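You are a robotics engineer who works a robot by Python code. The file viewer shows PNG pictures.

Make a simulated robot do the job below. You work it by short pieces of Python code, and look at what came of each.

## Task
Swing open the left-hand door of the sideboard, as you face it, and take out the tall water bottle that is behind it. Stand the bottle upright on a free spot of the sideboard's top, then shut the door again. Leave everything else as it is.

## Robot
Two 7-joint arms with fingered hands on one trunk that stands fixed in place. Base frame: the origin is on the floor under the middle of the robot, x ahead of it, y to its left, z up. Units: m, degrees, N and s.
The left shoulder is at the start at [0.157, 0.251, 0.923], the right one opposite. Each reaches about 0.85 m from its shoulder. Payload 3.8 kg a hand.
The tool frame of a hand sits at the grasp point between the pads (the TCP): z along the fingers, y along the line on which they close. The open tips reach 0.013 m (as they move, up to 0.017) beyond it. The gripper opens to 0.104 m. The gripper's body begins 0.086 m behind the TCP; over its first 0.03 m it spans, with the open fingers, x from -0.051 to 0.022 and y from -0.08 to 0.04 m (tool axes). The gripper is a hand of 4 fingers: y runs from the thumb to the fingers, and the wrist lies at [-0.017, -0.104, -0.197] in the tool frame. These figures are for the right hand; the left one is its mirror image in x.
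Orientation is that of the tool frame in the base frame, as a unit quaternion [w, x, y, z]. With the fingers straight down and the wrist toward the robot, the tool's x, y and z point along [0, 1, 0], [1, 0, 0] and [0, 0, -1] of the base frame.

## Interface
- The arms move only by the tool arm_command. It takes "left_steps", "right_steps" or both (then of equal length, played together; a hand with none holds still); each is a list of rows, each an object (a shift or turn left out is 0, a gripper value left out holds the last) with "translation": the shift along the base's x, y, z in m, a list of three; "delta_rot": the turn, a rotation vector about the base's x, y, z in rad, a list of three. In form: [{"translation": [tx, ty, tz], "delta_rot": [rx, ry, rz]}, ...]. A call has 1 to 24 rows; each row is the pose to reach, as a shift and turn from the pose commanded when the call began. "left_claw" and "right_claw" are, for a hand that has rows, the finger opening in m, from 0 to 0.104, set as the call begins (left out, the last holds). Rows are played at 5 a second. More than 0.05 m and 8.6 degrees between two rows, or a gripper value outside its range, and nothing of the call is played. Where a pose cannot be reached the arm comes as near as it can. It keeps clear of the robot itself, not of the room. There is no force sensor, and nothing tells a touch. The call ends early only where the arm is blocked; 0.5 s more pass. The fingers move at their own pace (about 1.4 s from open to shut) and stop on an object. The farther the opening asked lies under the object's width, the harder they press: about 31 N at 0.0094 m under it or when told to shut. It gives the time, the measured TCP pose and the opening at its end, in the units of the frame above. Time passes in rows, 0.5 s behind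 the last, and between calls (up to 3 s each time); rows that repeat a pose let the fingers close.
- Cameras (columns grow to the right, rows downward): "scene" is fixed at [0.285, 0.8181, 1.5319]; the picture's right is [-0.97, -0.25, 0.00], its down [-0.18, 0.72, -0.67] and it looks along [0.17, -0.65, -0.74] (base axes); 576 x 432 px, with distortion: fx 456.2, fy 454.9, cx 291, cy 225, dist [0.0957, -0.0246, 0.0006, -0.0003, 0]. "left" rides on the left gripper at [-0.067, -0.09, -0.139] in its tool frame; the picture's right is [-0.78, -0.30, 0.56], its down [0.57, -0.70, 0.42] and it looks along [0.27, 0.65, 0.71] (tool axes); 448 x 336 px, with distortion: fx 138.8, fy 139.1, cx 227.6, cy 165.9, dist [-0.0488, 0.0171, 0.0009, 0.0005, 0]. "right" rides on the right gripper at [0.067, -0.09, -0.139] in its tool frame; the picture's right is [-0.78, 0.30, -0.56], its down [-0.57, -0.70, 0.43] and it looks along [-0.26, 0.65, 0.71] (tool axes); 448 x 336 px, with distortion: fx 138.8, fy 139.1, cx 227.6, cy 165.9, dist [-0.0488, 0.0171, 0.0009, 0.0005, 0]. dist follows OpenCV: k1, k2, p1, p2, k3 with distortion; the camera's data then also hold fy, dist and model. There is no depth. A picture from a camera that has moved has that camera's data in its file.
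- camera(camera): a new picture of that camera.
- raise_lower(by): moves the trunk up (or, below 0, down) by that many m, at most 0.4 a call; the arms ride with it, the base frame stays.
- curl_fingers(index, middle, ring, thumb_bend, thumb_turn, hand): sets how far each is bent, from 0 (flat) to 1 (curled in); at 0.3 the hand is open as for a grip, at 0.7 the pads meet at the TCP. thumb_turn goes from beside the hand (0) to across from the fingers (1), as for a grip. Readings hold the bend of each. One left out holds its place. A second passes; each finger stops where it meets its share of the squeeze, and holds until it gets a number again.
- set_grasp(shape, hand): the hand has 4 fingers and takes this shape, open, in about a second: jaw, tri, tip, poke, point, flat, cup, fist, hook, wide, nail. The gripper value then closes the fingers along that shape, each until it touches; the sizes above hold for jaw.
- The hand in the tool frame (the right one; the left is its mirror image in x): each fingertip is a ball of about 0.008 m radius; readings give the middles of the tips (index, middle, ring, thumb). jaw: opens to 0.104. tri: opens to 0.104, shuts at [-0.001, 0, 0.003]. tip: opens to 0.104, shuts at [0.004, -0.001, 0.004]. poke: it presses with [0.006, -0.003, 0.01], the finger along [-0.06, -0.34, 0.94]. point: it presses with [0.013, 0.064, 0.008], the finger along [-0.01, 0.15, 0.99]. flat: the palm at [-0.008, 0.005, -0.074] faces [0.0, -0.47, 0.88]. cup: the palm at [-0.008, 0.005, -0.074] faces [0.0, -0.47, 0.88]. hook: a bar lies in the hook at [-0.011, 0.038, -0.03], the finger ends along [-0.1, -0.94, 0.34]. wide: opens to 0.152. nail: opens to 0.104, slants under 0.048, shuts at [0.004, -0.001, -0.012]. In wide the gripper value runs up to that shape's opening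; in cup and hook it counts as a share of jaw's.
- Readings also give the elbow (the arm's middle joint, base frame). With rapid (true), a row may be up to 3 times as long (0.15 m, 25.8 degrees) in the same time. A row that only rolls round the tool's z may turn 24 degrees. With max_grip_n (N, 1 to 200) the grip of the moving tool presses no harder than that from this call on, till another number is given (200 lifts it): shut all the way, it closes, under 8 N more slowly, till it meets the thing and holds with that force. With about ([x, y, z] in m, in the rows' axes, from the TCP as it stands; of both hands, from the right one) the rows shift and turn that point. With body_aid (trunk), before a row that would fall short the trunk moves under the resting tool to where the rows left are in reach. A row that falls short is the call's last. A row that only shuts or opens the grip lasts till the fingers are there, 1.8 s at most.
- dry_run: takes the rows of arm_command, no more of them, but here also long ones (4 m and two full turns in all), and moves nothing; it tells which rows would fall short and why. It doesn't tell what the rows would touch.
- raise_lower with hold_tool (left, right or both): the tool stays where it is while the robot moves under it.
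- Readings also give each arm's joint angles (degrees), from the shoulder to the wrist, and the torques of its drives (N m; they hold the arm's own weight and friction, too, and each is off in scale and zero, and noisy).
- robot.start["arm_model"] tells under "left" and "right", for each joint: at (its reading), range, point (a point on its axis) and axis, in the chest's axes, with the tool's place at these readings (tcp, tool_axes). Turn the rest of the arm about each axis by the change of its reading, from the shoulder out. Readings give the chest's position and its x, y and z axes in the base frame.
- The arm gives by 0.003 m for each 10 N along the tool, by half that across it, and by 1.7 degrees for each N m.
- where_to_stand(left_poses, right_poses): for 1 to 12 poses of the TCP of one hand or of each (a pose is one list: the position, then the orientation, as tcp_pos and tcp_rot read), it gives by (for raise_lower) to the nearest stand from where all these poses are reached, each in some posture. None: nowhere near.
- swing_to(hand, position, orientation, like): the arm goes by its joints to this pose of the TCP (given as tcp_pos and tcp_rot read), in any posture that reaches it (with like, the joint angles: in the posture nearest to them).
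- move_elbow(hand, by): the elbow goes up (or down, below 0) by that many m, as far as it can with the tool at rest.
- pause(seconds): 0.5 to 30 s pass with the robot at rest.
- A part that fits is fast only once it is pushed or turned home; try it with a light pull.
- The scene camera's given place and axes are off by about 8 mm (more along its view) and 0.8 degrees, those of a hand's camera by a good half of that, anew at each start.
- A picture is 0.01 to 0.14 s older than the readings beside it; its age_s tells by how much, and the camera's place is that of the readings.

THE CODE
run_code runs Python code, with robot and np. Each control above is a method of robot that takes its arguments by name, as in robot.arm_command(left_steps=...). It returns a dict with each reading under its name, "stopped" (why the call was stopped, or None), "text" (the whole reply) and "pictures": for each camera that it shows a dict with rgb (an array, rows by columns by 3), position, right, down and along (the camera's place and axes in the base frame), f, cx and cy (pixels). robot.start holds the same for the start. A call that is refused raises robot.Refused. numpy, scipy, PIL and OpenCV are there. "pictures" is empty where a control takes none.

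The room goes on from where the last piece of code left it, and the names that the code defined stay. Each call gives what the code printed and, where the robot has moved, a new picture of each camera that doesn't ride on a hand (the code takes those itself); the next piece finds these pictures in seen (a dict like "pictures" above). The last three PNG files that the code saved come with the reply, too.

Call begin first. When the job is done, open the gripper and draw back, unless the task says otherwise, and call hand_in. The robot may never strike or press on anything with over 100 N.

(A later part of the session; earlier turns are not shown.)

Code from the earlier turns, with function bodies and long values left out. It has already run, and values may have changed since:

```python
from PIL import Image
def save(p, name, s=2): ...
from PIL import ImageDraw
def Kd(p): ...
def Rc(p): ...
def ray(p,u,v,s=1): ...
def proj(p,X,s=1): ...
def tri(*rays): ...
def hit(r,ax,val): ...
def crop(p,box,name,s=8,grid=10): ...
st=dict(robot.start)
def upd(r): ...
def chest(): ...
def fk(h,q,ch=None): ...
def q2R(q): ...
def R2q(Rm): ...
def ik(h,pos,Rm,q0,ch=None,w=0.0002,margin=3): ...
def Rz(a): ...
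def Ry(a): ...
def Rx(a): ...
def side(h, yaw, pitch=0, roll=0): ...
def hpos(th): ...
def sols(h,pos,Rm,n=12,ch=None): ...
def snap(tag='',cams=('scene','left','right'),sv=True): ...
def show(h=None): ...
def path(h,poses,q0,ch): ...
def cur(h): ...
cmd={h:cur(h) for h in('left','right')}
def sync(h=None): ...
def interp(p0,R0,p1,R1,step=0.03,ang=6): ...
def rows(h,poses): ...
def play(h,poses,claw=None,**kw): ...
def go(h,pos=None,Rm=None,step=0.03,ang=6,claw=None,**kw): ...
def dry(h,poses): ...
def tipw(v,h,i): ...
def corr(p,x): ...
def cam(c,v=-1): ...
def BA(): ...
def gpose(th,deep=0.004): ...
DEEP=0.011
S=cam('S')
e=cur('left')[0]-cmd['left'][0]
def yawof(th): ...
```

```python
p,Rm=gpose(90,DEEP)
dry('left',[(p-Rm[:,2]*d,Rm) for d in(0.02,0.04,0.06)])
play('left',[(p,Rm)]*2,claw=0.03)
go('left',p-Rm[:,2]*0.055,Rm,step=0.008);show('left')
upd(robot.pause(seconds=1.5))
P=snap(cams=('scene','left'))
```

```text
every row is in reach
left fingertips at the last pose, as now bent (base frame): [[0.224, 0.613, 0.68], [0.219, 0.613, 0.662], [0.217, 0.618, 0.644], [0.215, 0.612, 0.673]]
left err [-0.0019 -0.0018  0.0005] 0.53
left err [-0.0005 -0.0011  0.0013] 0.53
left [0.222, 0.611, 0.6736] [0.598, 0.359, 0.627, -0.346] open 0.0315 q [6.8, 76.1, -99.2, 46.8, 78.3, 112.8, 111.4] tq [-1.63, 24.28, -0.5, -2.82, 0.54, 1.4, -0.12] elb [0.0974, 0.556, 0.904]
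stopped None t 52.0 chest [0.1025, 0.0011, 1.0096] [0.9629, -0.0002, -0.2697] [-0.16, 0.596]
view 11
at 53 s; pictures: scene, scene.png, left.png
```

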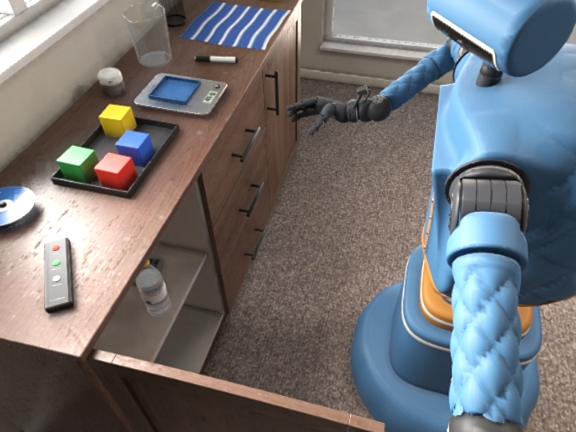

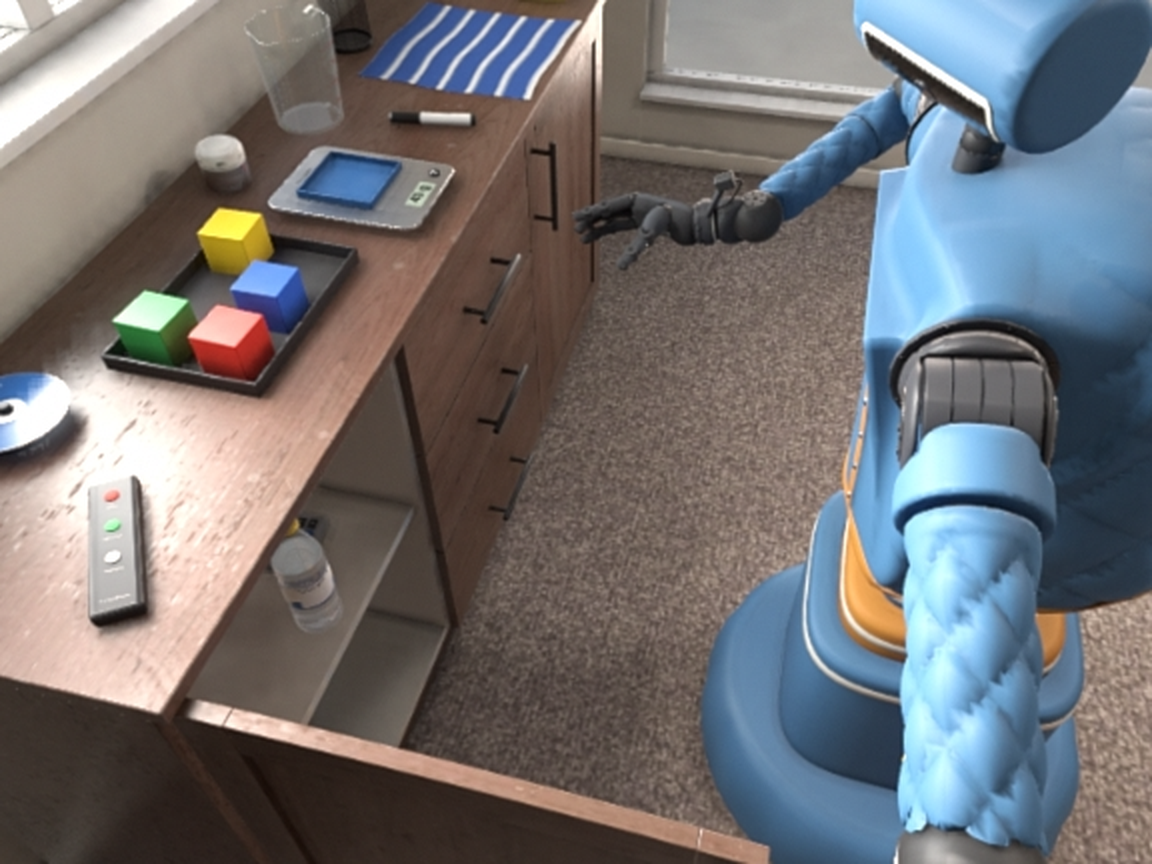

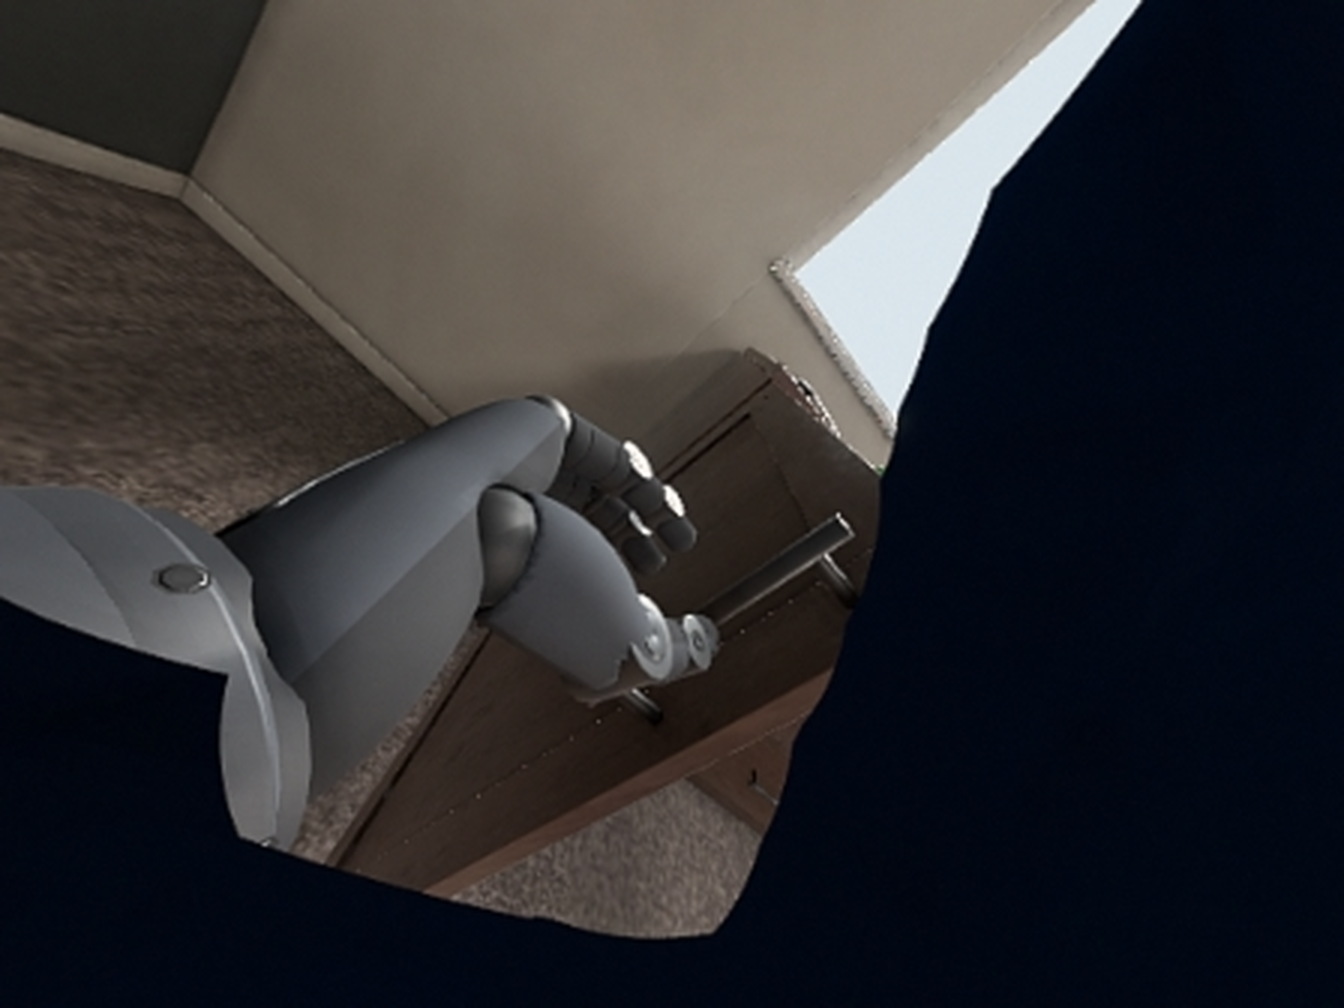

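```python
def predict(h,poses,ch=None):
    o=path(h,poses,st[h+'_joint angles'],ch or chest())
    for (p,_),(q,e,pts) in zip(poses,o): print(np.round(p,3),np.round(q),round(e,3),'elb',np.round(pts[3],2),'wr',np.round(pts[5],2))
W=[(np.array([0.222,0.62,0.70]),side('left',-60,25)),(np.array([0.222,0.625,0.76]),side('left',-55,25))]
predict('left',W);dry('left',W)
for w in W: go('left',*w,step=0.015,ang=4)
show('left')
r=upd(robot.raise_lower(by=0.2));sync();show()
P=snap(cams=('scene','left'))
```

```text
[0.222 0.62  0.7  ] [  6.  96. -97.  71.  70.  95.  92.] 0.0 elb [0.11 0.57 1.01] wr [0.04 0.73 0.77]
[0.222 0.625 0.76 ] [   6.  107. -100.   82.   74.   96.   93.] 0.0 elb [0.12 0.57 1.07] wr [0.03 0.72 0.83]
every row is in reach
left fingertips at the last pose, as now bent (base frame): [[0.244, 0.631, 0.767], [0.239, 0.638, 0.749], [0.232, 0.647, 0.732], [0.202, 0.608, 0.76]]
left err [-0.0008 -0.0017  0.0005] 0.61
left err [-0.0026 -0.0018  0.001 ] 0.26
left [0.2194, 0.6232, 0.761] [0.477, 0.389, 0.747, -0.25] open 0.0315 q [6.6, 106.9, -101.7, 82.6, 73.6, 97.0, 92.0] tq [-1.04, 24.92, -1.58, -2.2, 0.23, 1.37, -0.1] elb [0.1232, 0.5692, 1.0738]
stopped None t 56.6 chest [0.1025, 0.0009, 1.0096] [0.9629, -0.0001, -0.2697] [-0.16, 0.596]
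left [0.2209, 0.6231, 0.9599] [0.477, 0.389, 0.747, -0.251] open 0.0315 q [7.3, 109.5, -95.6, 84.6, 67.7, 81.9, 97.6] tq [-0.11, 25.8, 0.2, -2.12, 0.49, 1.34, -0.19] elb [0.0472, 0.5624, 1.2894]
right [0.5488, -0.2783, 0.9487] [-0.233, 0.733, 0.302, 0.564] open 0.1035 q [20.3, 63.8, -45.5, 117.8, 149.4, 37.5, -6.8] tq [8.75, 8.44, 3.88, 3.24, -0.89, 0.4, 0.0] elb [0.1153, -0.5278, 1.057]
stopped None t 59.5 chest [0.0359, 0.001, 1.2065] [0.996, -0.0001, -0.0889] [-0.36, 0.396]
view 12
at 60 s; pictures: scene, scene.png, left.png
```

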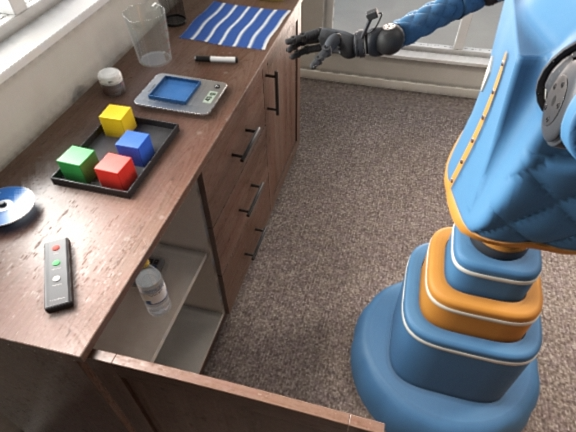

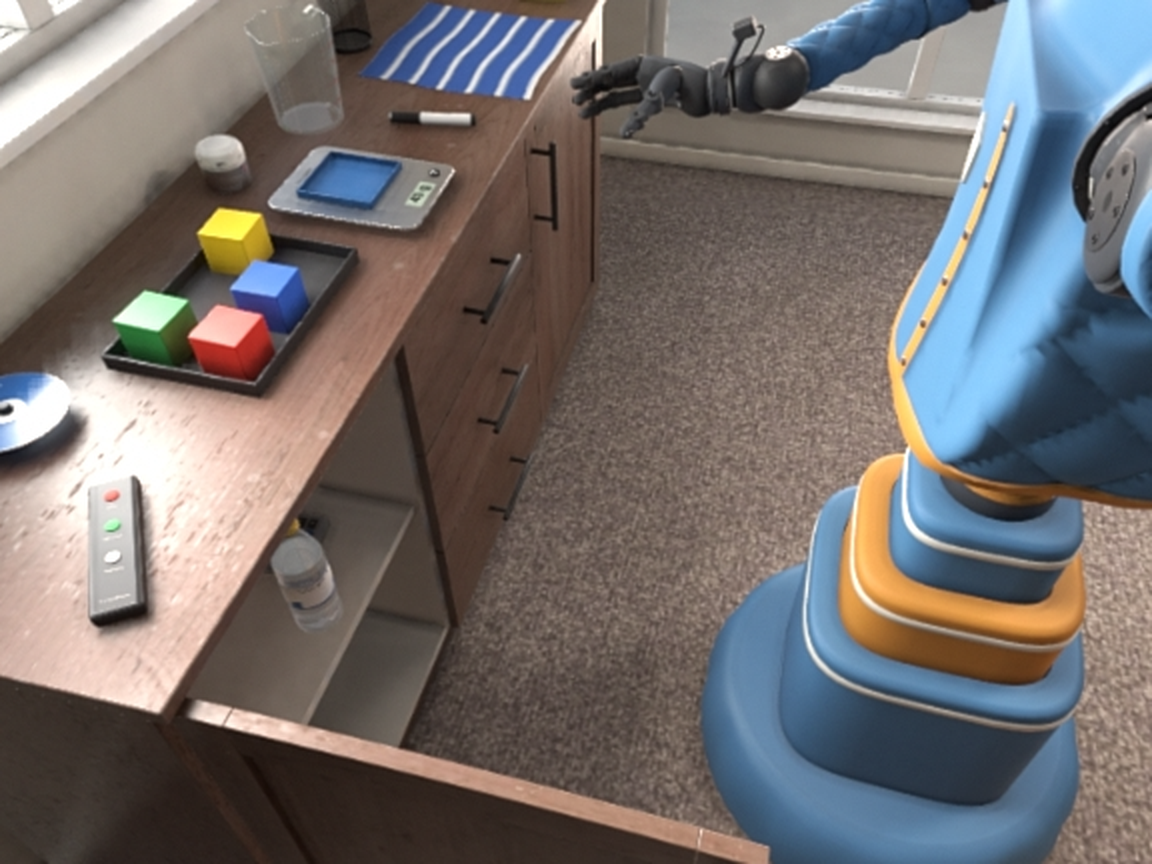

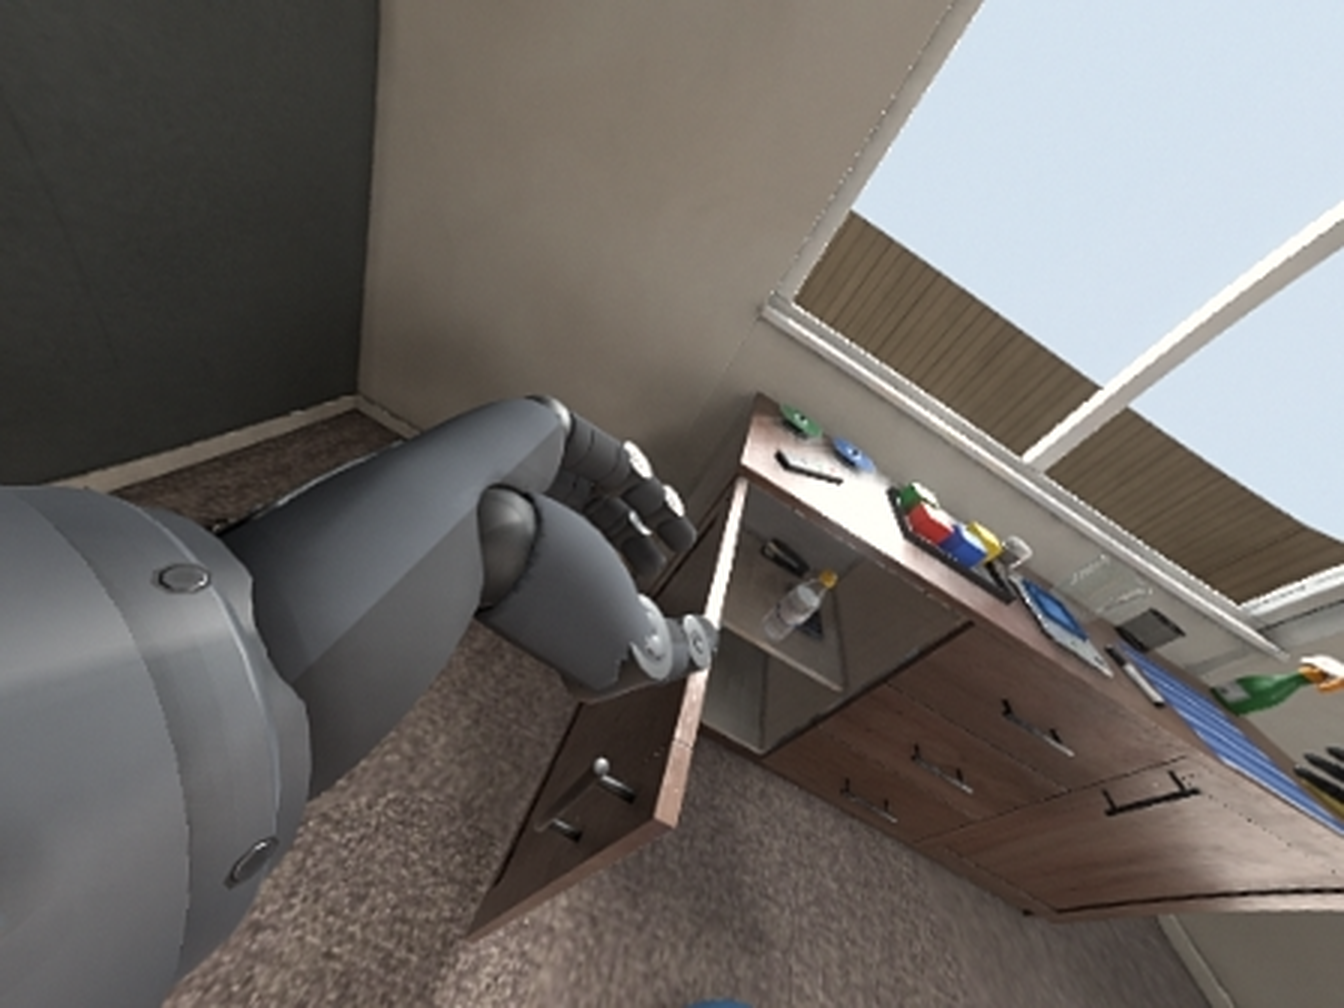

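```python
W=[(np.array([0.42,0.50,0.95]),side('left',-40,20)),(np.array([0.58,0.27,0.92]),side('left',-25,10))]
predict('left',W);dry('left',W)
for w in W: go('left',*w,step=0.025,ang=4,claw=0.104)
show('left')
P=snap(cams=('scene','left'))
```

```text
[0.42 0.5  0.95] [ 17. 103. -70. 114. 105.  44.  63.] 0.0 elb [0.05 0.57 1.25] wr [0.21 0.54 1.  ]
[0.58 0.27 0.92] [ 35.  50. -66. 109. 142.  66.   3.] 0.0 elb [0.17 0.48 1.02] wr [0.36 0.26 0.94]
every row is in reach
left fingertips at the last pose, as now bent (base frame): [[0.595, 0.289, 0.929], [0.592, 0.291, 0.909], [0.585, 0.294, 0.89], [0.572, 0.248, 0.92]]
left err [0.0012 0.0001 0.0003] 0.35
left err [ 0.0022 -0.0002  0.0016] 0.34
left [0.5822, 0.2698, 0.9216] [0.629, 0.167, 0.747, -0.137] open 0.0999 q [32.8, 49.9, -63.4, 109.8, 141.1, 66.1, 1.8] tq [8.88, 9.31, 5.61, 4.84, -1.3, 0.15, -0.18] elb [0.1665, 0.4767, 1.0119]
stopped None t 65.4 chest [0.0364, -0.0009, 1.2092] [0.9961, 0.0001, -0.0885] [-0.36, 0.396]
view 13
at 65 s; pictures: scene, scene.png, left.png
```

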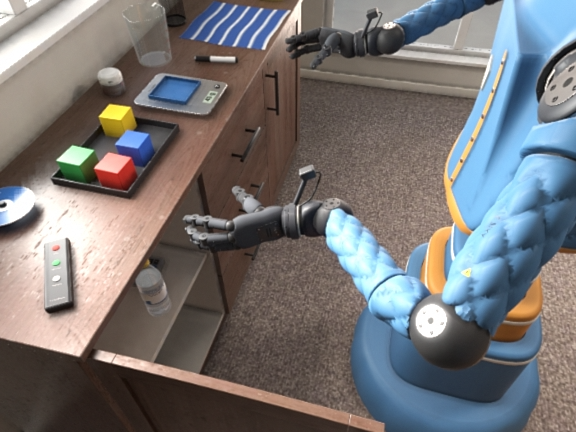

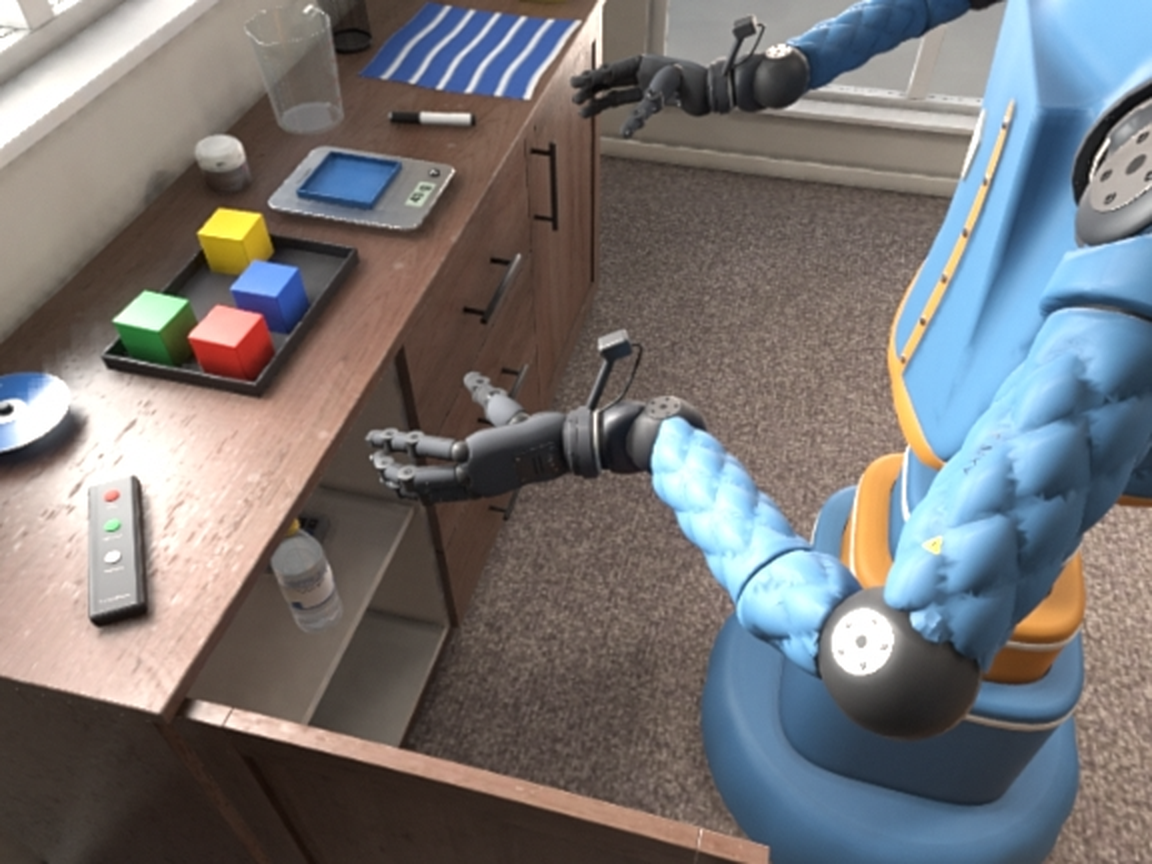

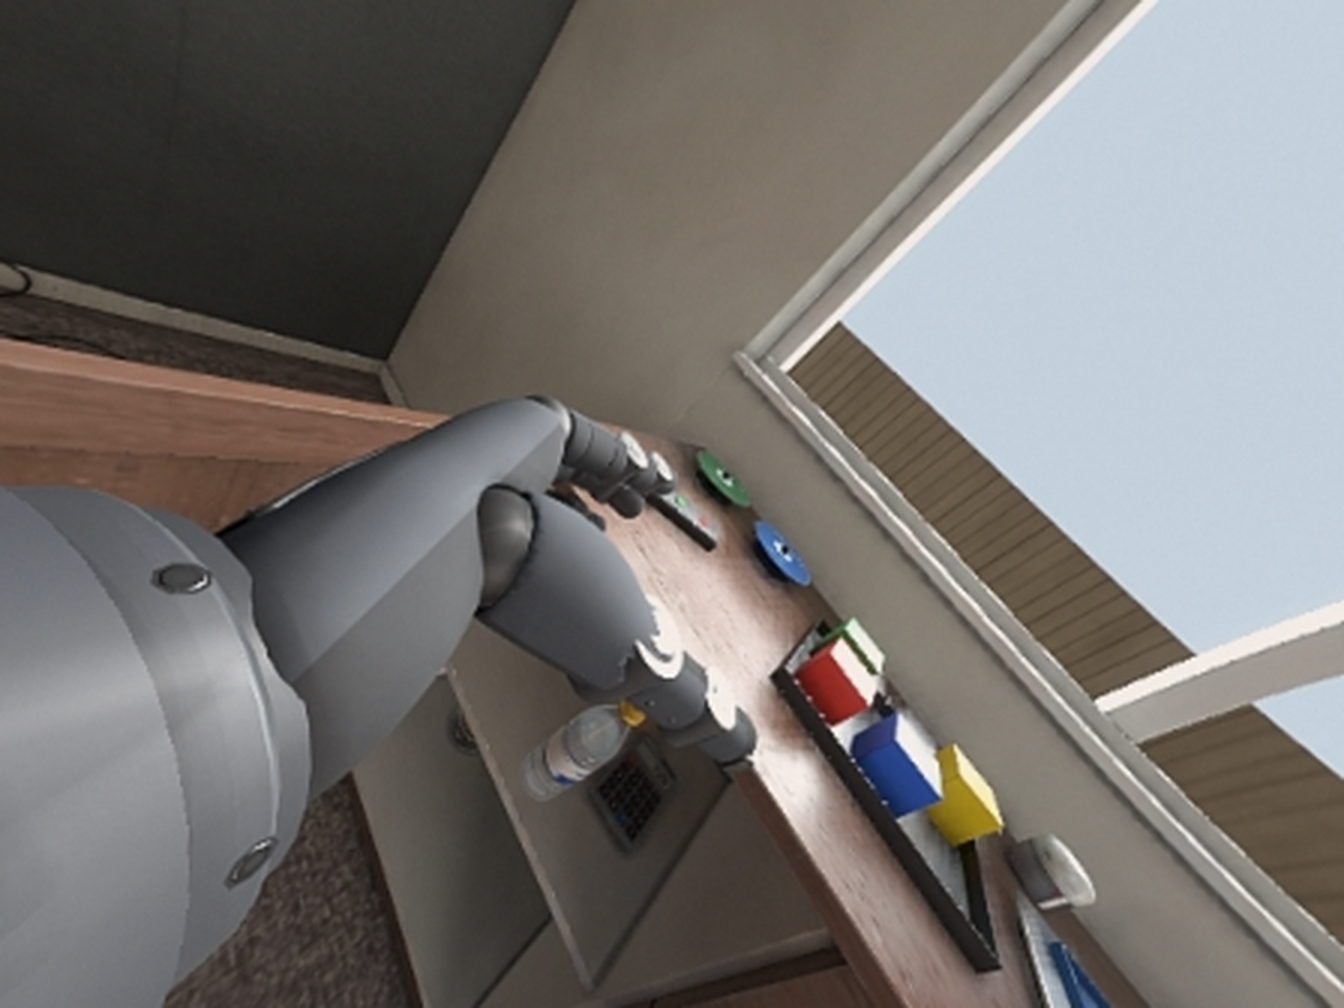

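```python
go('left',[0.62,0.25,0.86],side('left',-25,5))
upd(robot.move_elbow(hand='left',by=-0.06));show('left')
for i in range(3):
    e=st['left_elbow']
    if e[1]>0.42 and e[0]>0.1 and e[2]<0.98: print('elbow near door');break
    upd(robot.raise_lower(by=-0.1));sync();show('left')
P=snap()
```

```text
left err [-0.0008  0.0003  0.0011] 0.36
left [0.6207, 0.2516, 0.8605] [0.658, 0.159, 0.722, -0.144] open 0.0999 q [16.5, 25.5, -34.8, 88.1, 116.9, 42.5, 1.4] tq [8.18, 5.51, 3.12, 6.72, -1.12, 0.24, -0.12] elb [0.1326, 0.3759, 0.9202]
stopped None t 67.8 chest [0.0362, -0.0012, 1.2096] [0.9961, 0.0001, -0.0882] [-0.36, 0.396]
left [0.6185, 0.2491, 0.7614] [0.66, 0.158, 0.72, -0.144] open 0.0999 q [9.9, 16.1, -19.1, 94.4, 112.0, 32.1, -8.5] tq [7.17, 2.59, 1.68, 6.96, -0.88, -0.02, -0.18] elb [0.1108, 0.332, 0.798]
stopped None t 69.5 chest [0.0641, -0.0009, 1.1095] [0.9862, 0.0001, -0.1656] [-0.26, 0.496]
left [0.6197, 0.2512, 0.6617] [0.66, 0.159, 0.721, -0.141] open 0.0999 q [8.0, 13.3, -14.4, 101.6, 109.9, 29.3, -11.6] tq [5.56, 2.14, 1.42, 7.3, -0.93, -0.27, -0.13] elb [0.1076, 0.3203, 0.688]
stopped None t 71.3 chest [0.1042, -0.0008, 1.0093] [0.9626, 0.0002, -0.271] [-0.16, 0.596]
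left [0.619, 0.2498, 0.5616] [0.66, 0.156, 0.721, -0.145] open 0.0999 q [7.3, 13.3, -13.2, 108.7, 106.7, 29.1, -9.8] tq [3.78, 2.13, 0.95, 7.38, -0.93, -0.16, -0.13] elb [0.1079, 0.3161, 0.5891]
stopped None t 73.1 chest [0.1509, -0.0014, 0.9103] [0.919, 0.0003, -0.3943] [-0.06, 0.696]
view 14
at 73 s; pictures: scene, scene.png, left.png, right.png
```

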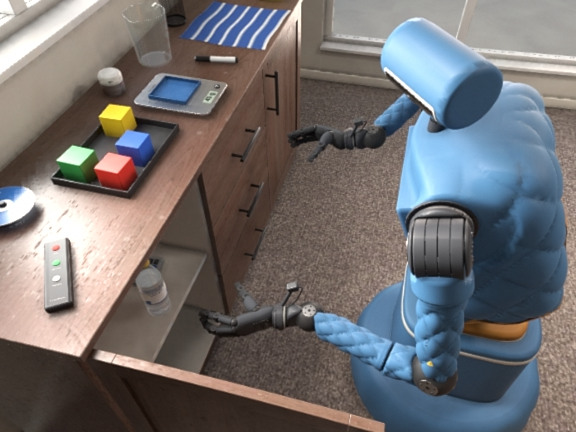

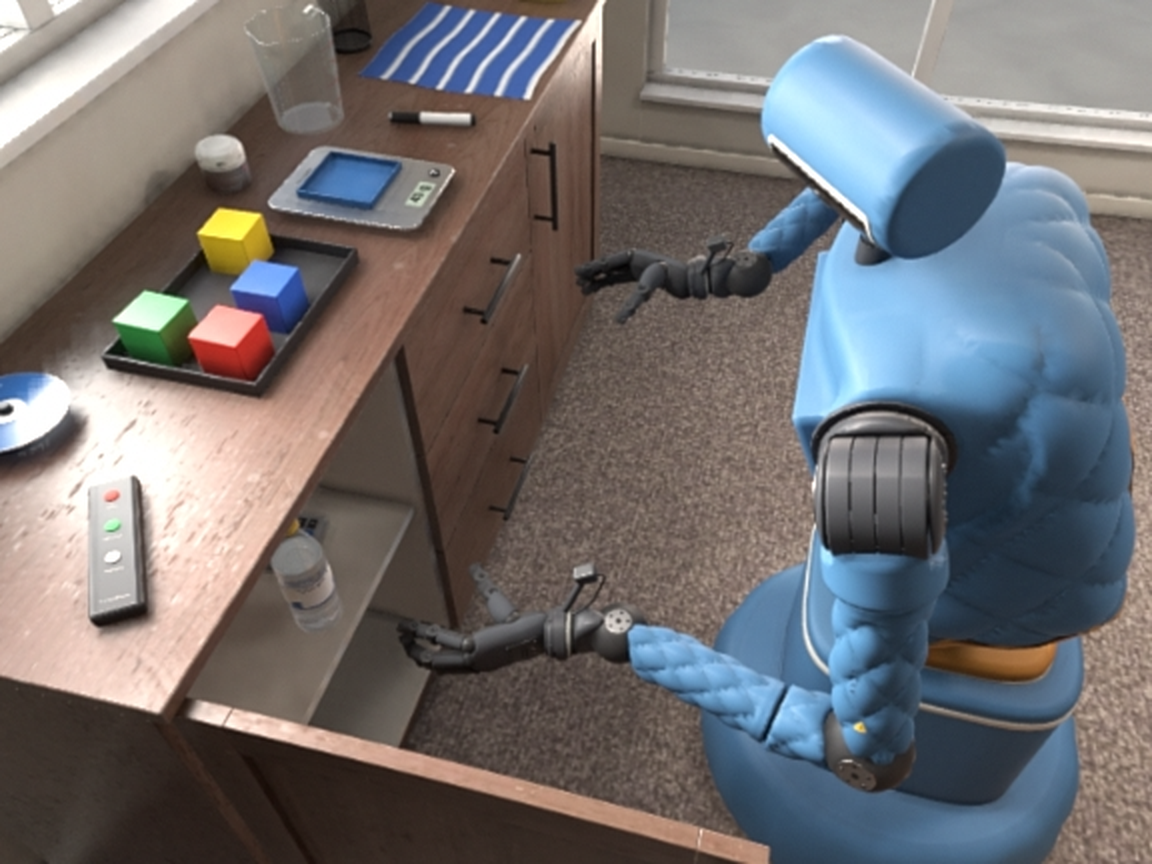

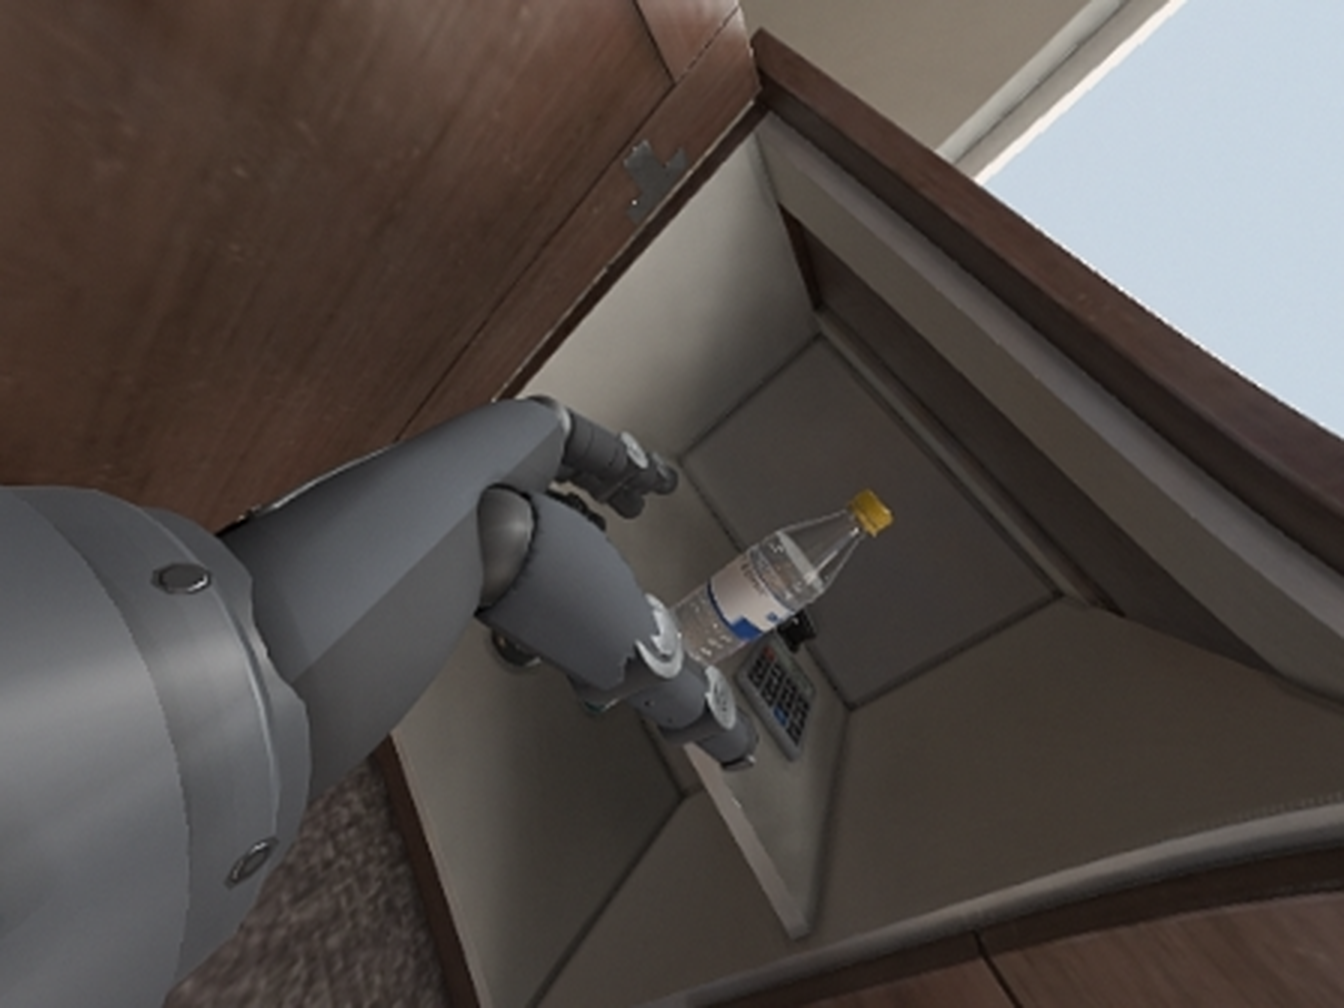

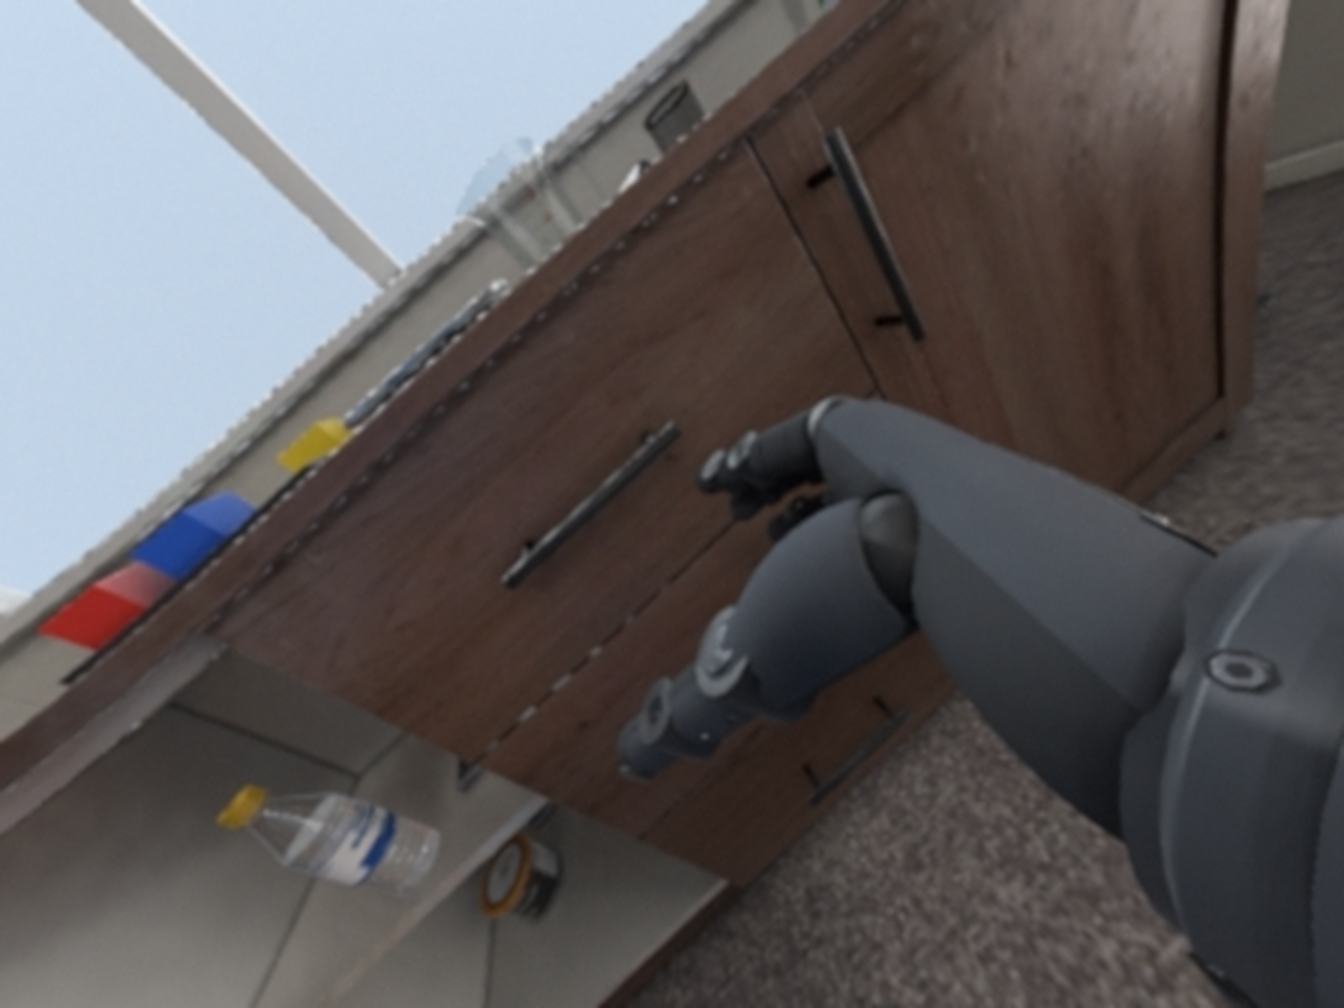

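```python
cap=tri(ray(cam('L',14),871,512,3),ray(cam('R',14),242,807,3),ray(cam('R',9),338,835,3),ray(cam('L',12),827,579,3));print(cap)
print('shelf corner',tri(ray(cam('L',14),810,935,3),ray(cam('S'),413,509,2),ray(cam('L',13),592,990,3)))
print('rail',hit(ray(cam('L',14),1000,335,3),0,0.757), hit(ray(cam('L',14),755,130,3),0,0.757))
def overlay(p,box,name,s,polys):
    crop(p,box,name,s);im=Image.open(name);d=ImageDraw.Draw(im)
    for X,col in polys:
        uv=(proj(p,X)-np.array(box[:2])+.5)*s
        for u,v in uv: d.ellipse([u-1,v-1,u+1,v+1],fill=col)
    im.save(name)
def circ(c,r,z,n=40): a=np.linspace(0,2*np.pi,n); return np.c_[c[0]+r*np.cos(a),c[1]+r*np.sin(a),np.full(n,z)]
bc=cap[0][:2]
polys=[(circ(bc,0.033,z),(255,0,0)) for z in(0.42,0.49,0.56)]+[(circ(bc,0.015,0.65),(0,255,0))]
overlay(cam('L'),(200,145,320,245),'a.png',9,polys)
overlay(cam('R'),(60,240,170,320),'b.png',9,polys)
overlay(cam('S'),(115,245,195,330),'c.png',10,polys)
```

```text
(array([0.8173, 0.2362, 0.6394]), [0.003, 0.0013, 0.004, 0.0028])
shelf corner (array([0.7676, 0.0245, 0.4307]), [0.0024, 0.0035, 0.0012])
rail [0.757  0.2719 0.7593] [0.757  0.5149 0.7555]
at 73 s; pictures: a.png, b.png, c.png
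```

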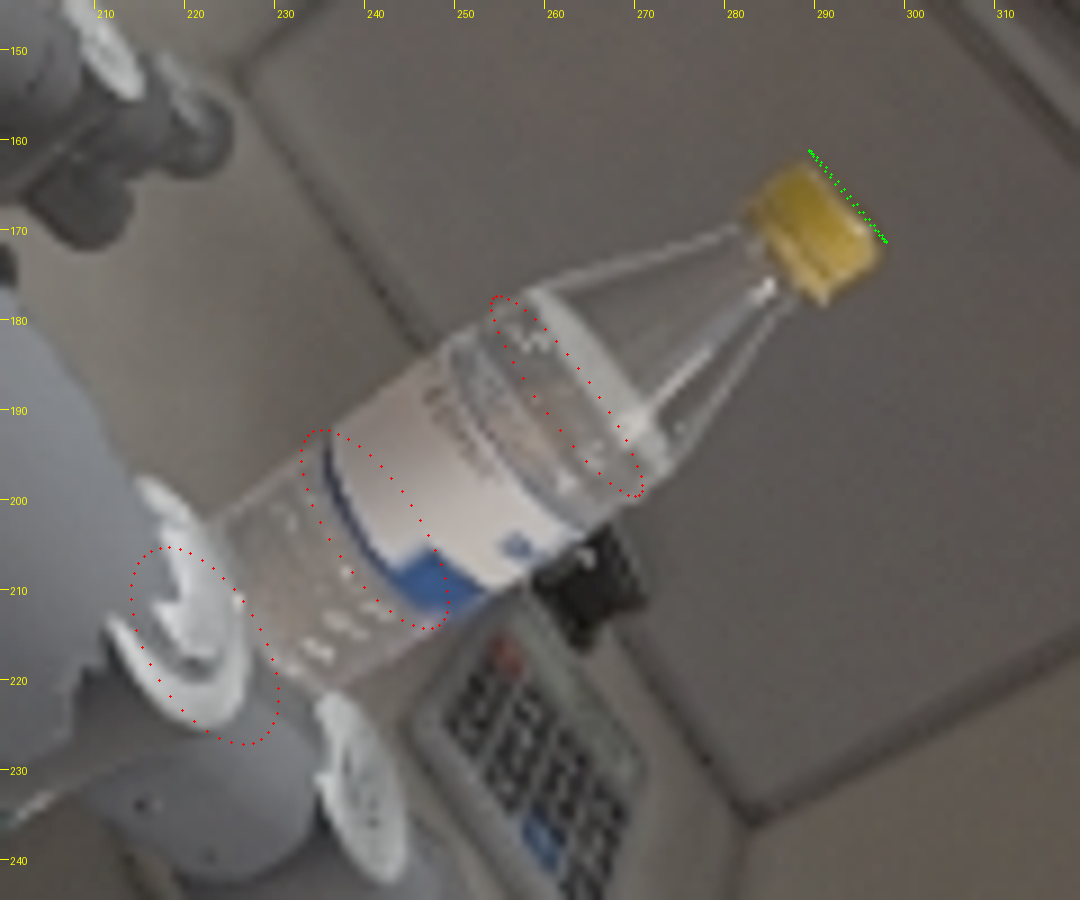

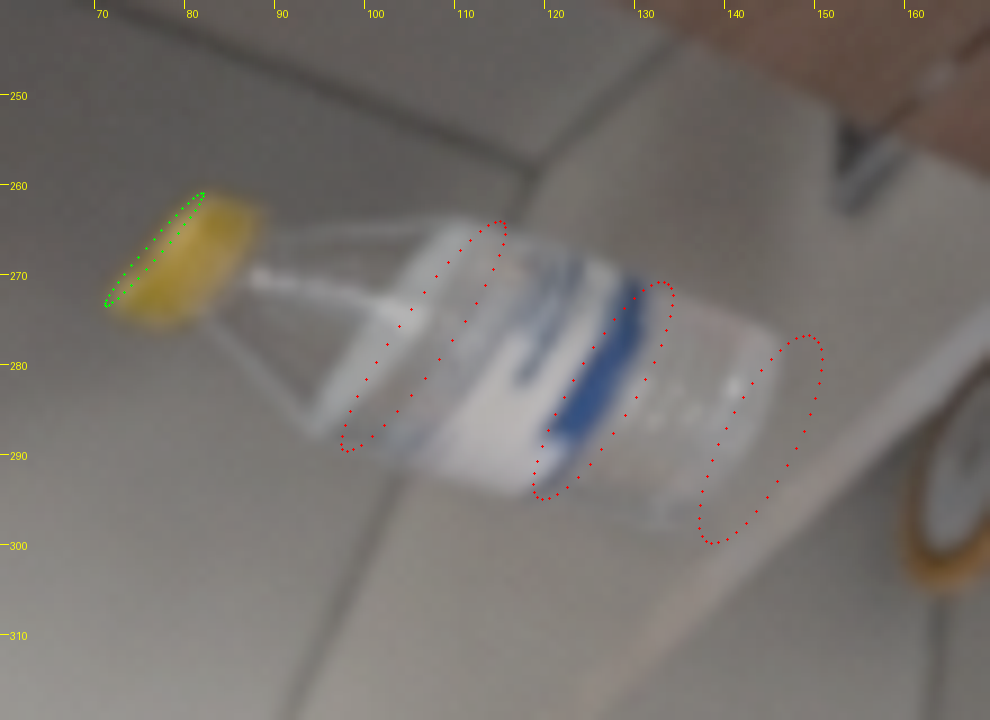

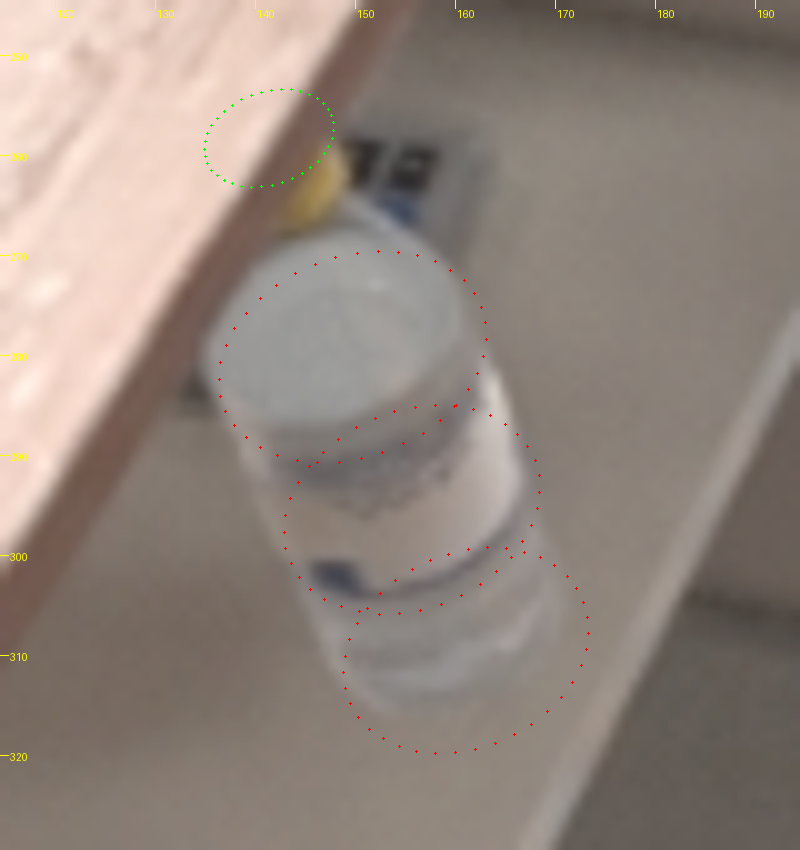

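```python
bc=np.array([0.818,0.2355]);Rg=side('left',-22,4)
pg=np.r_[bc,0.535]+Rg[:,2]*0.005
d=Rg[:,2].copy();d[2]=0;d/=np.linalg.norm(d)
W=[(pg-d*0.14,Rg),(pg-d*0.06,Rg),(pg,Rg),(pg+[0,0,0.03],Rg)]
predict('left',W);dry('left',W)
go('left',*W[0],step=0.02,claw=0.104);go('left',*W[1],step=0.012);show('left');print(st['left_fingertips'])
P=snap(sv=False)
polys=[(circ(bc,0.032,z),(255,0,0)) for z in(0.44,0.495,0.57)]+[(circ(bc,0.015,0.648),(0,255,0))]
overlay(cam('L'),(160,110,320,260),'a.png',6,polys)
overlay(cam('S'),(115,235,295,350),'c.png',6,polys)
```

```text
[0.693 0.286 0.535] [ 21.  14. -12.  89.  99.  27.   4.] 0.0 elb [0.18 0.32 0.59] wr [0.47 0.26 0.53]
[0.767 0.256 0.535] [ 35.   9. -16.  73.  95.  28.   7.] 0.0 elb [0.26 0.29 0.6 ] wr [0.54 0.23 0.53]
[0.823 0.234 0.535] [ 47.   6. -20.  56.  88.  30.  17.] 0.0 elb [0.32 0.27 0.62] wr [0.6  0.21 0.53]
[0.823 0.234 0.565] [ 45.   5. -17.  65.  98.  28.   3.] 0.0 elb [0.31 0.27 0.62] wr [0.6  0.21 0.56]
every row is in reach
left fingertips at the last pose, as now bent (base frame): [[0.849, 0.286, 0.576], [0.849, 0.288, 0.553], [0.844, 0.291, 0.529], [0.802, 0.178, 0.563]]
left err [ 0.0017  0.0005 -0.0007] 0.43
left err [ 0.0007  0.0005 -0.0012] 0.43
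left [0.7677, 0.2566, 0.5335] [0.67, 0.143, 0.717, -0.129] open 0.0999 q [35.4, 12.4, -20.7, 75.2, 99.2, 31.4, 6.9] tq [9.29, 1.92, 1.75, 7.2, -0.91, 0.17, -0.17] elb [0.2605, 0.3118, 0.5973]
stopped None t 76.2 chest [0.1526, -0.0006, 0.9072] [0.9174, 0.0003, -0.398] [-0.06, 0.696]
[[-0.012, 0.0568, 0.0032], [0.0113, 0.0594, 0.004], [0.0358, 0.0602, -0.0004], [-0.0003, -0.0598, 0.0003]]
view 15
at 76 s; pictures: scene, a.png, c.png
```

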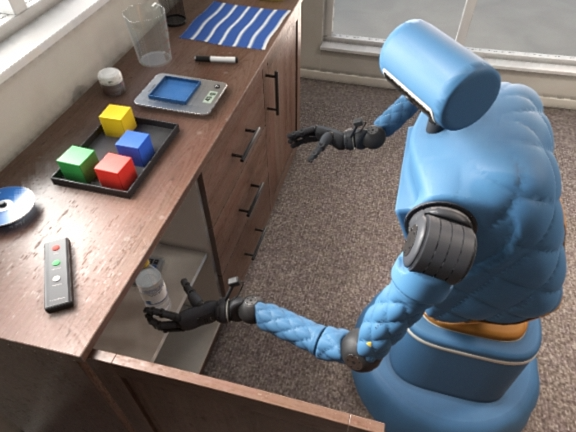

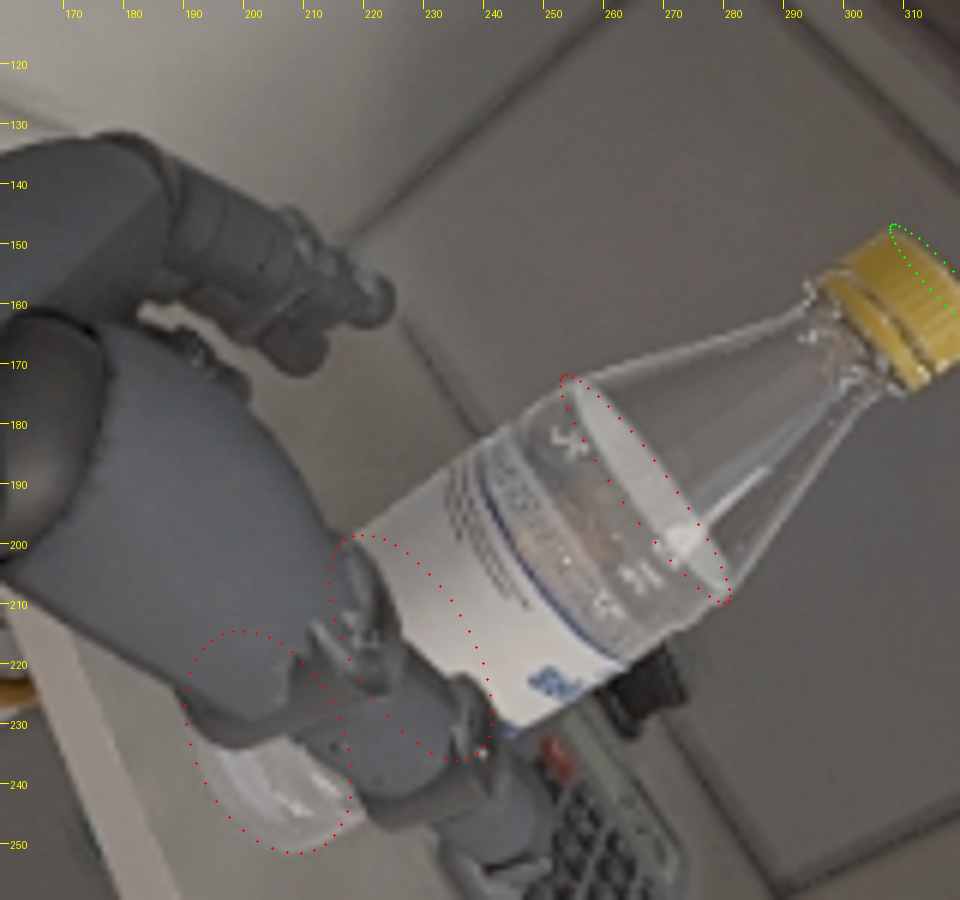

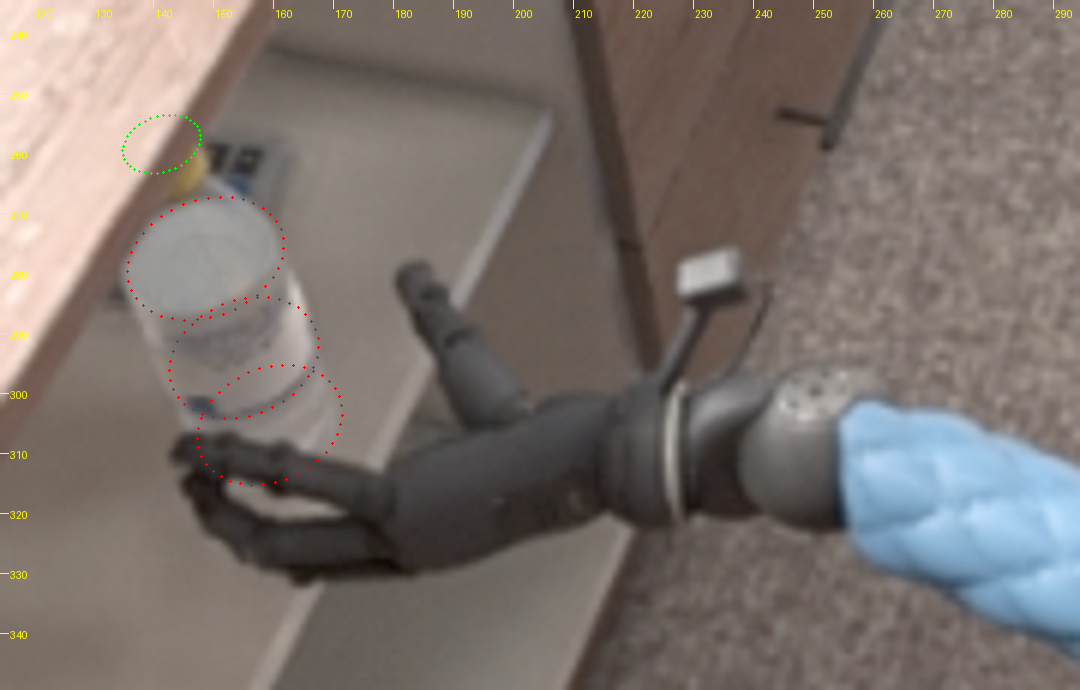

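```python
go('left',pg,Rg,step=0.01)
play('left',[(pg,Rg)]*4,claw=0.075,max_grip_n=25)
play('left',[(pg,Rg)]*5,claw=0.0,max_grip_n=25)
show('left');print(st['left_fingertips'])
P=snap(sv=False)
overlay(cam('L'),(150,90,340,260),'a.png',5,polys)
overlay(cam('S'),(115,235,295,350),'c.png',6,polys)
```

```text
left err [ 0.0029  0.0007 -0.0027] 0.48
left err [ 0.0029  0.001  -0.0026] 0.73
left err [ 0.0028  0.0004 -0.0027] 0.43
left [0.8254, 0.234, 0.532] [0.67, 0.143, 0.717, -0.129] open 0.0472 q [47.4, 7.6, -23.6, 57.9, 92.0, 31.6, 15.7] tq [10.63, 1.0, 1.38, 6.3, -0.68, 0.53, -0.19] elb [0.3233, 0.2839, 0.6187]
stopped None t 81.2 chest [0.1527, -0.0007, 0.9072] [0.9174, 0.0003, -0.398] [-0.06, 0.696]
[[-0.0104, 0.0332, 0.0042], [0.0109, 0.0357, 0.0042], [0.0335, 0.0392, 0.0002], [0.0002, -0.0318, 0.0037]]
view 16
at 81 s; pictures: scene, a.png, c.png
```

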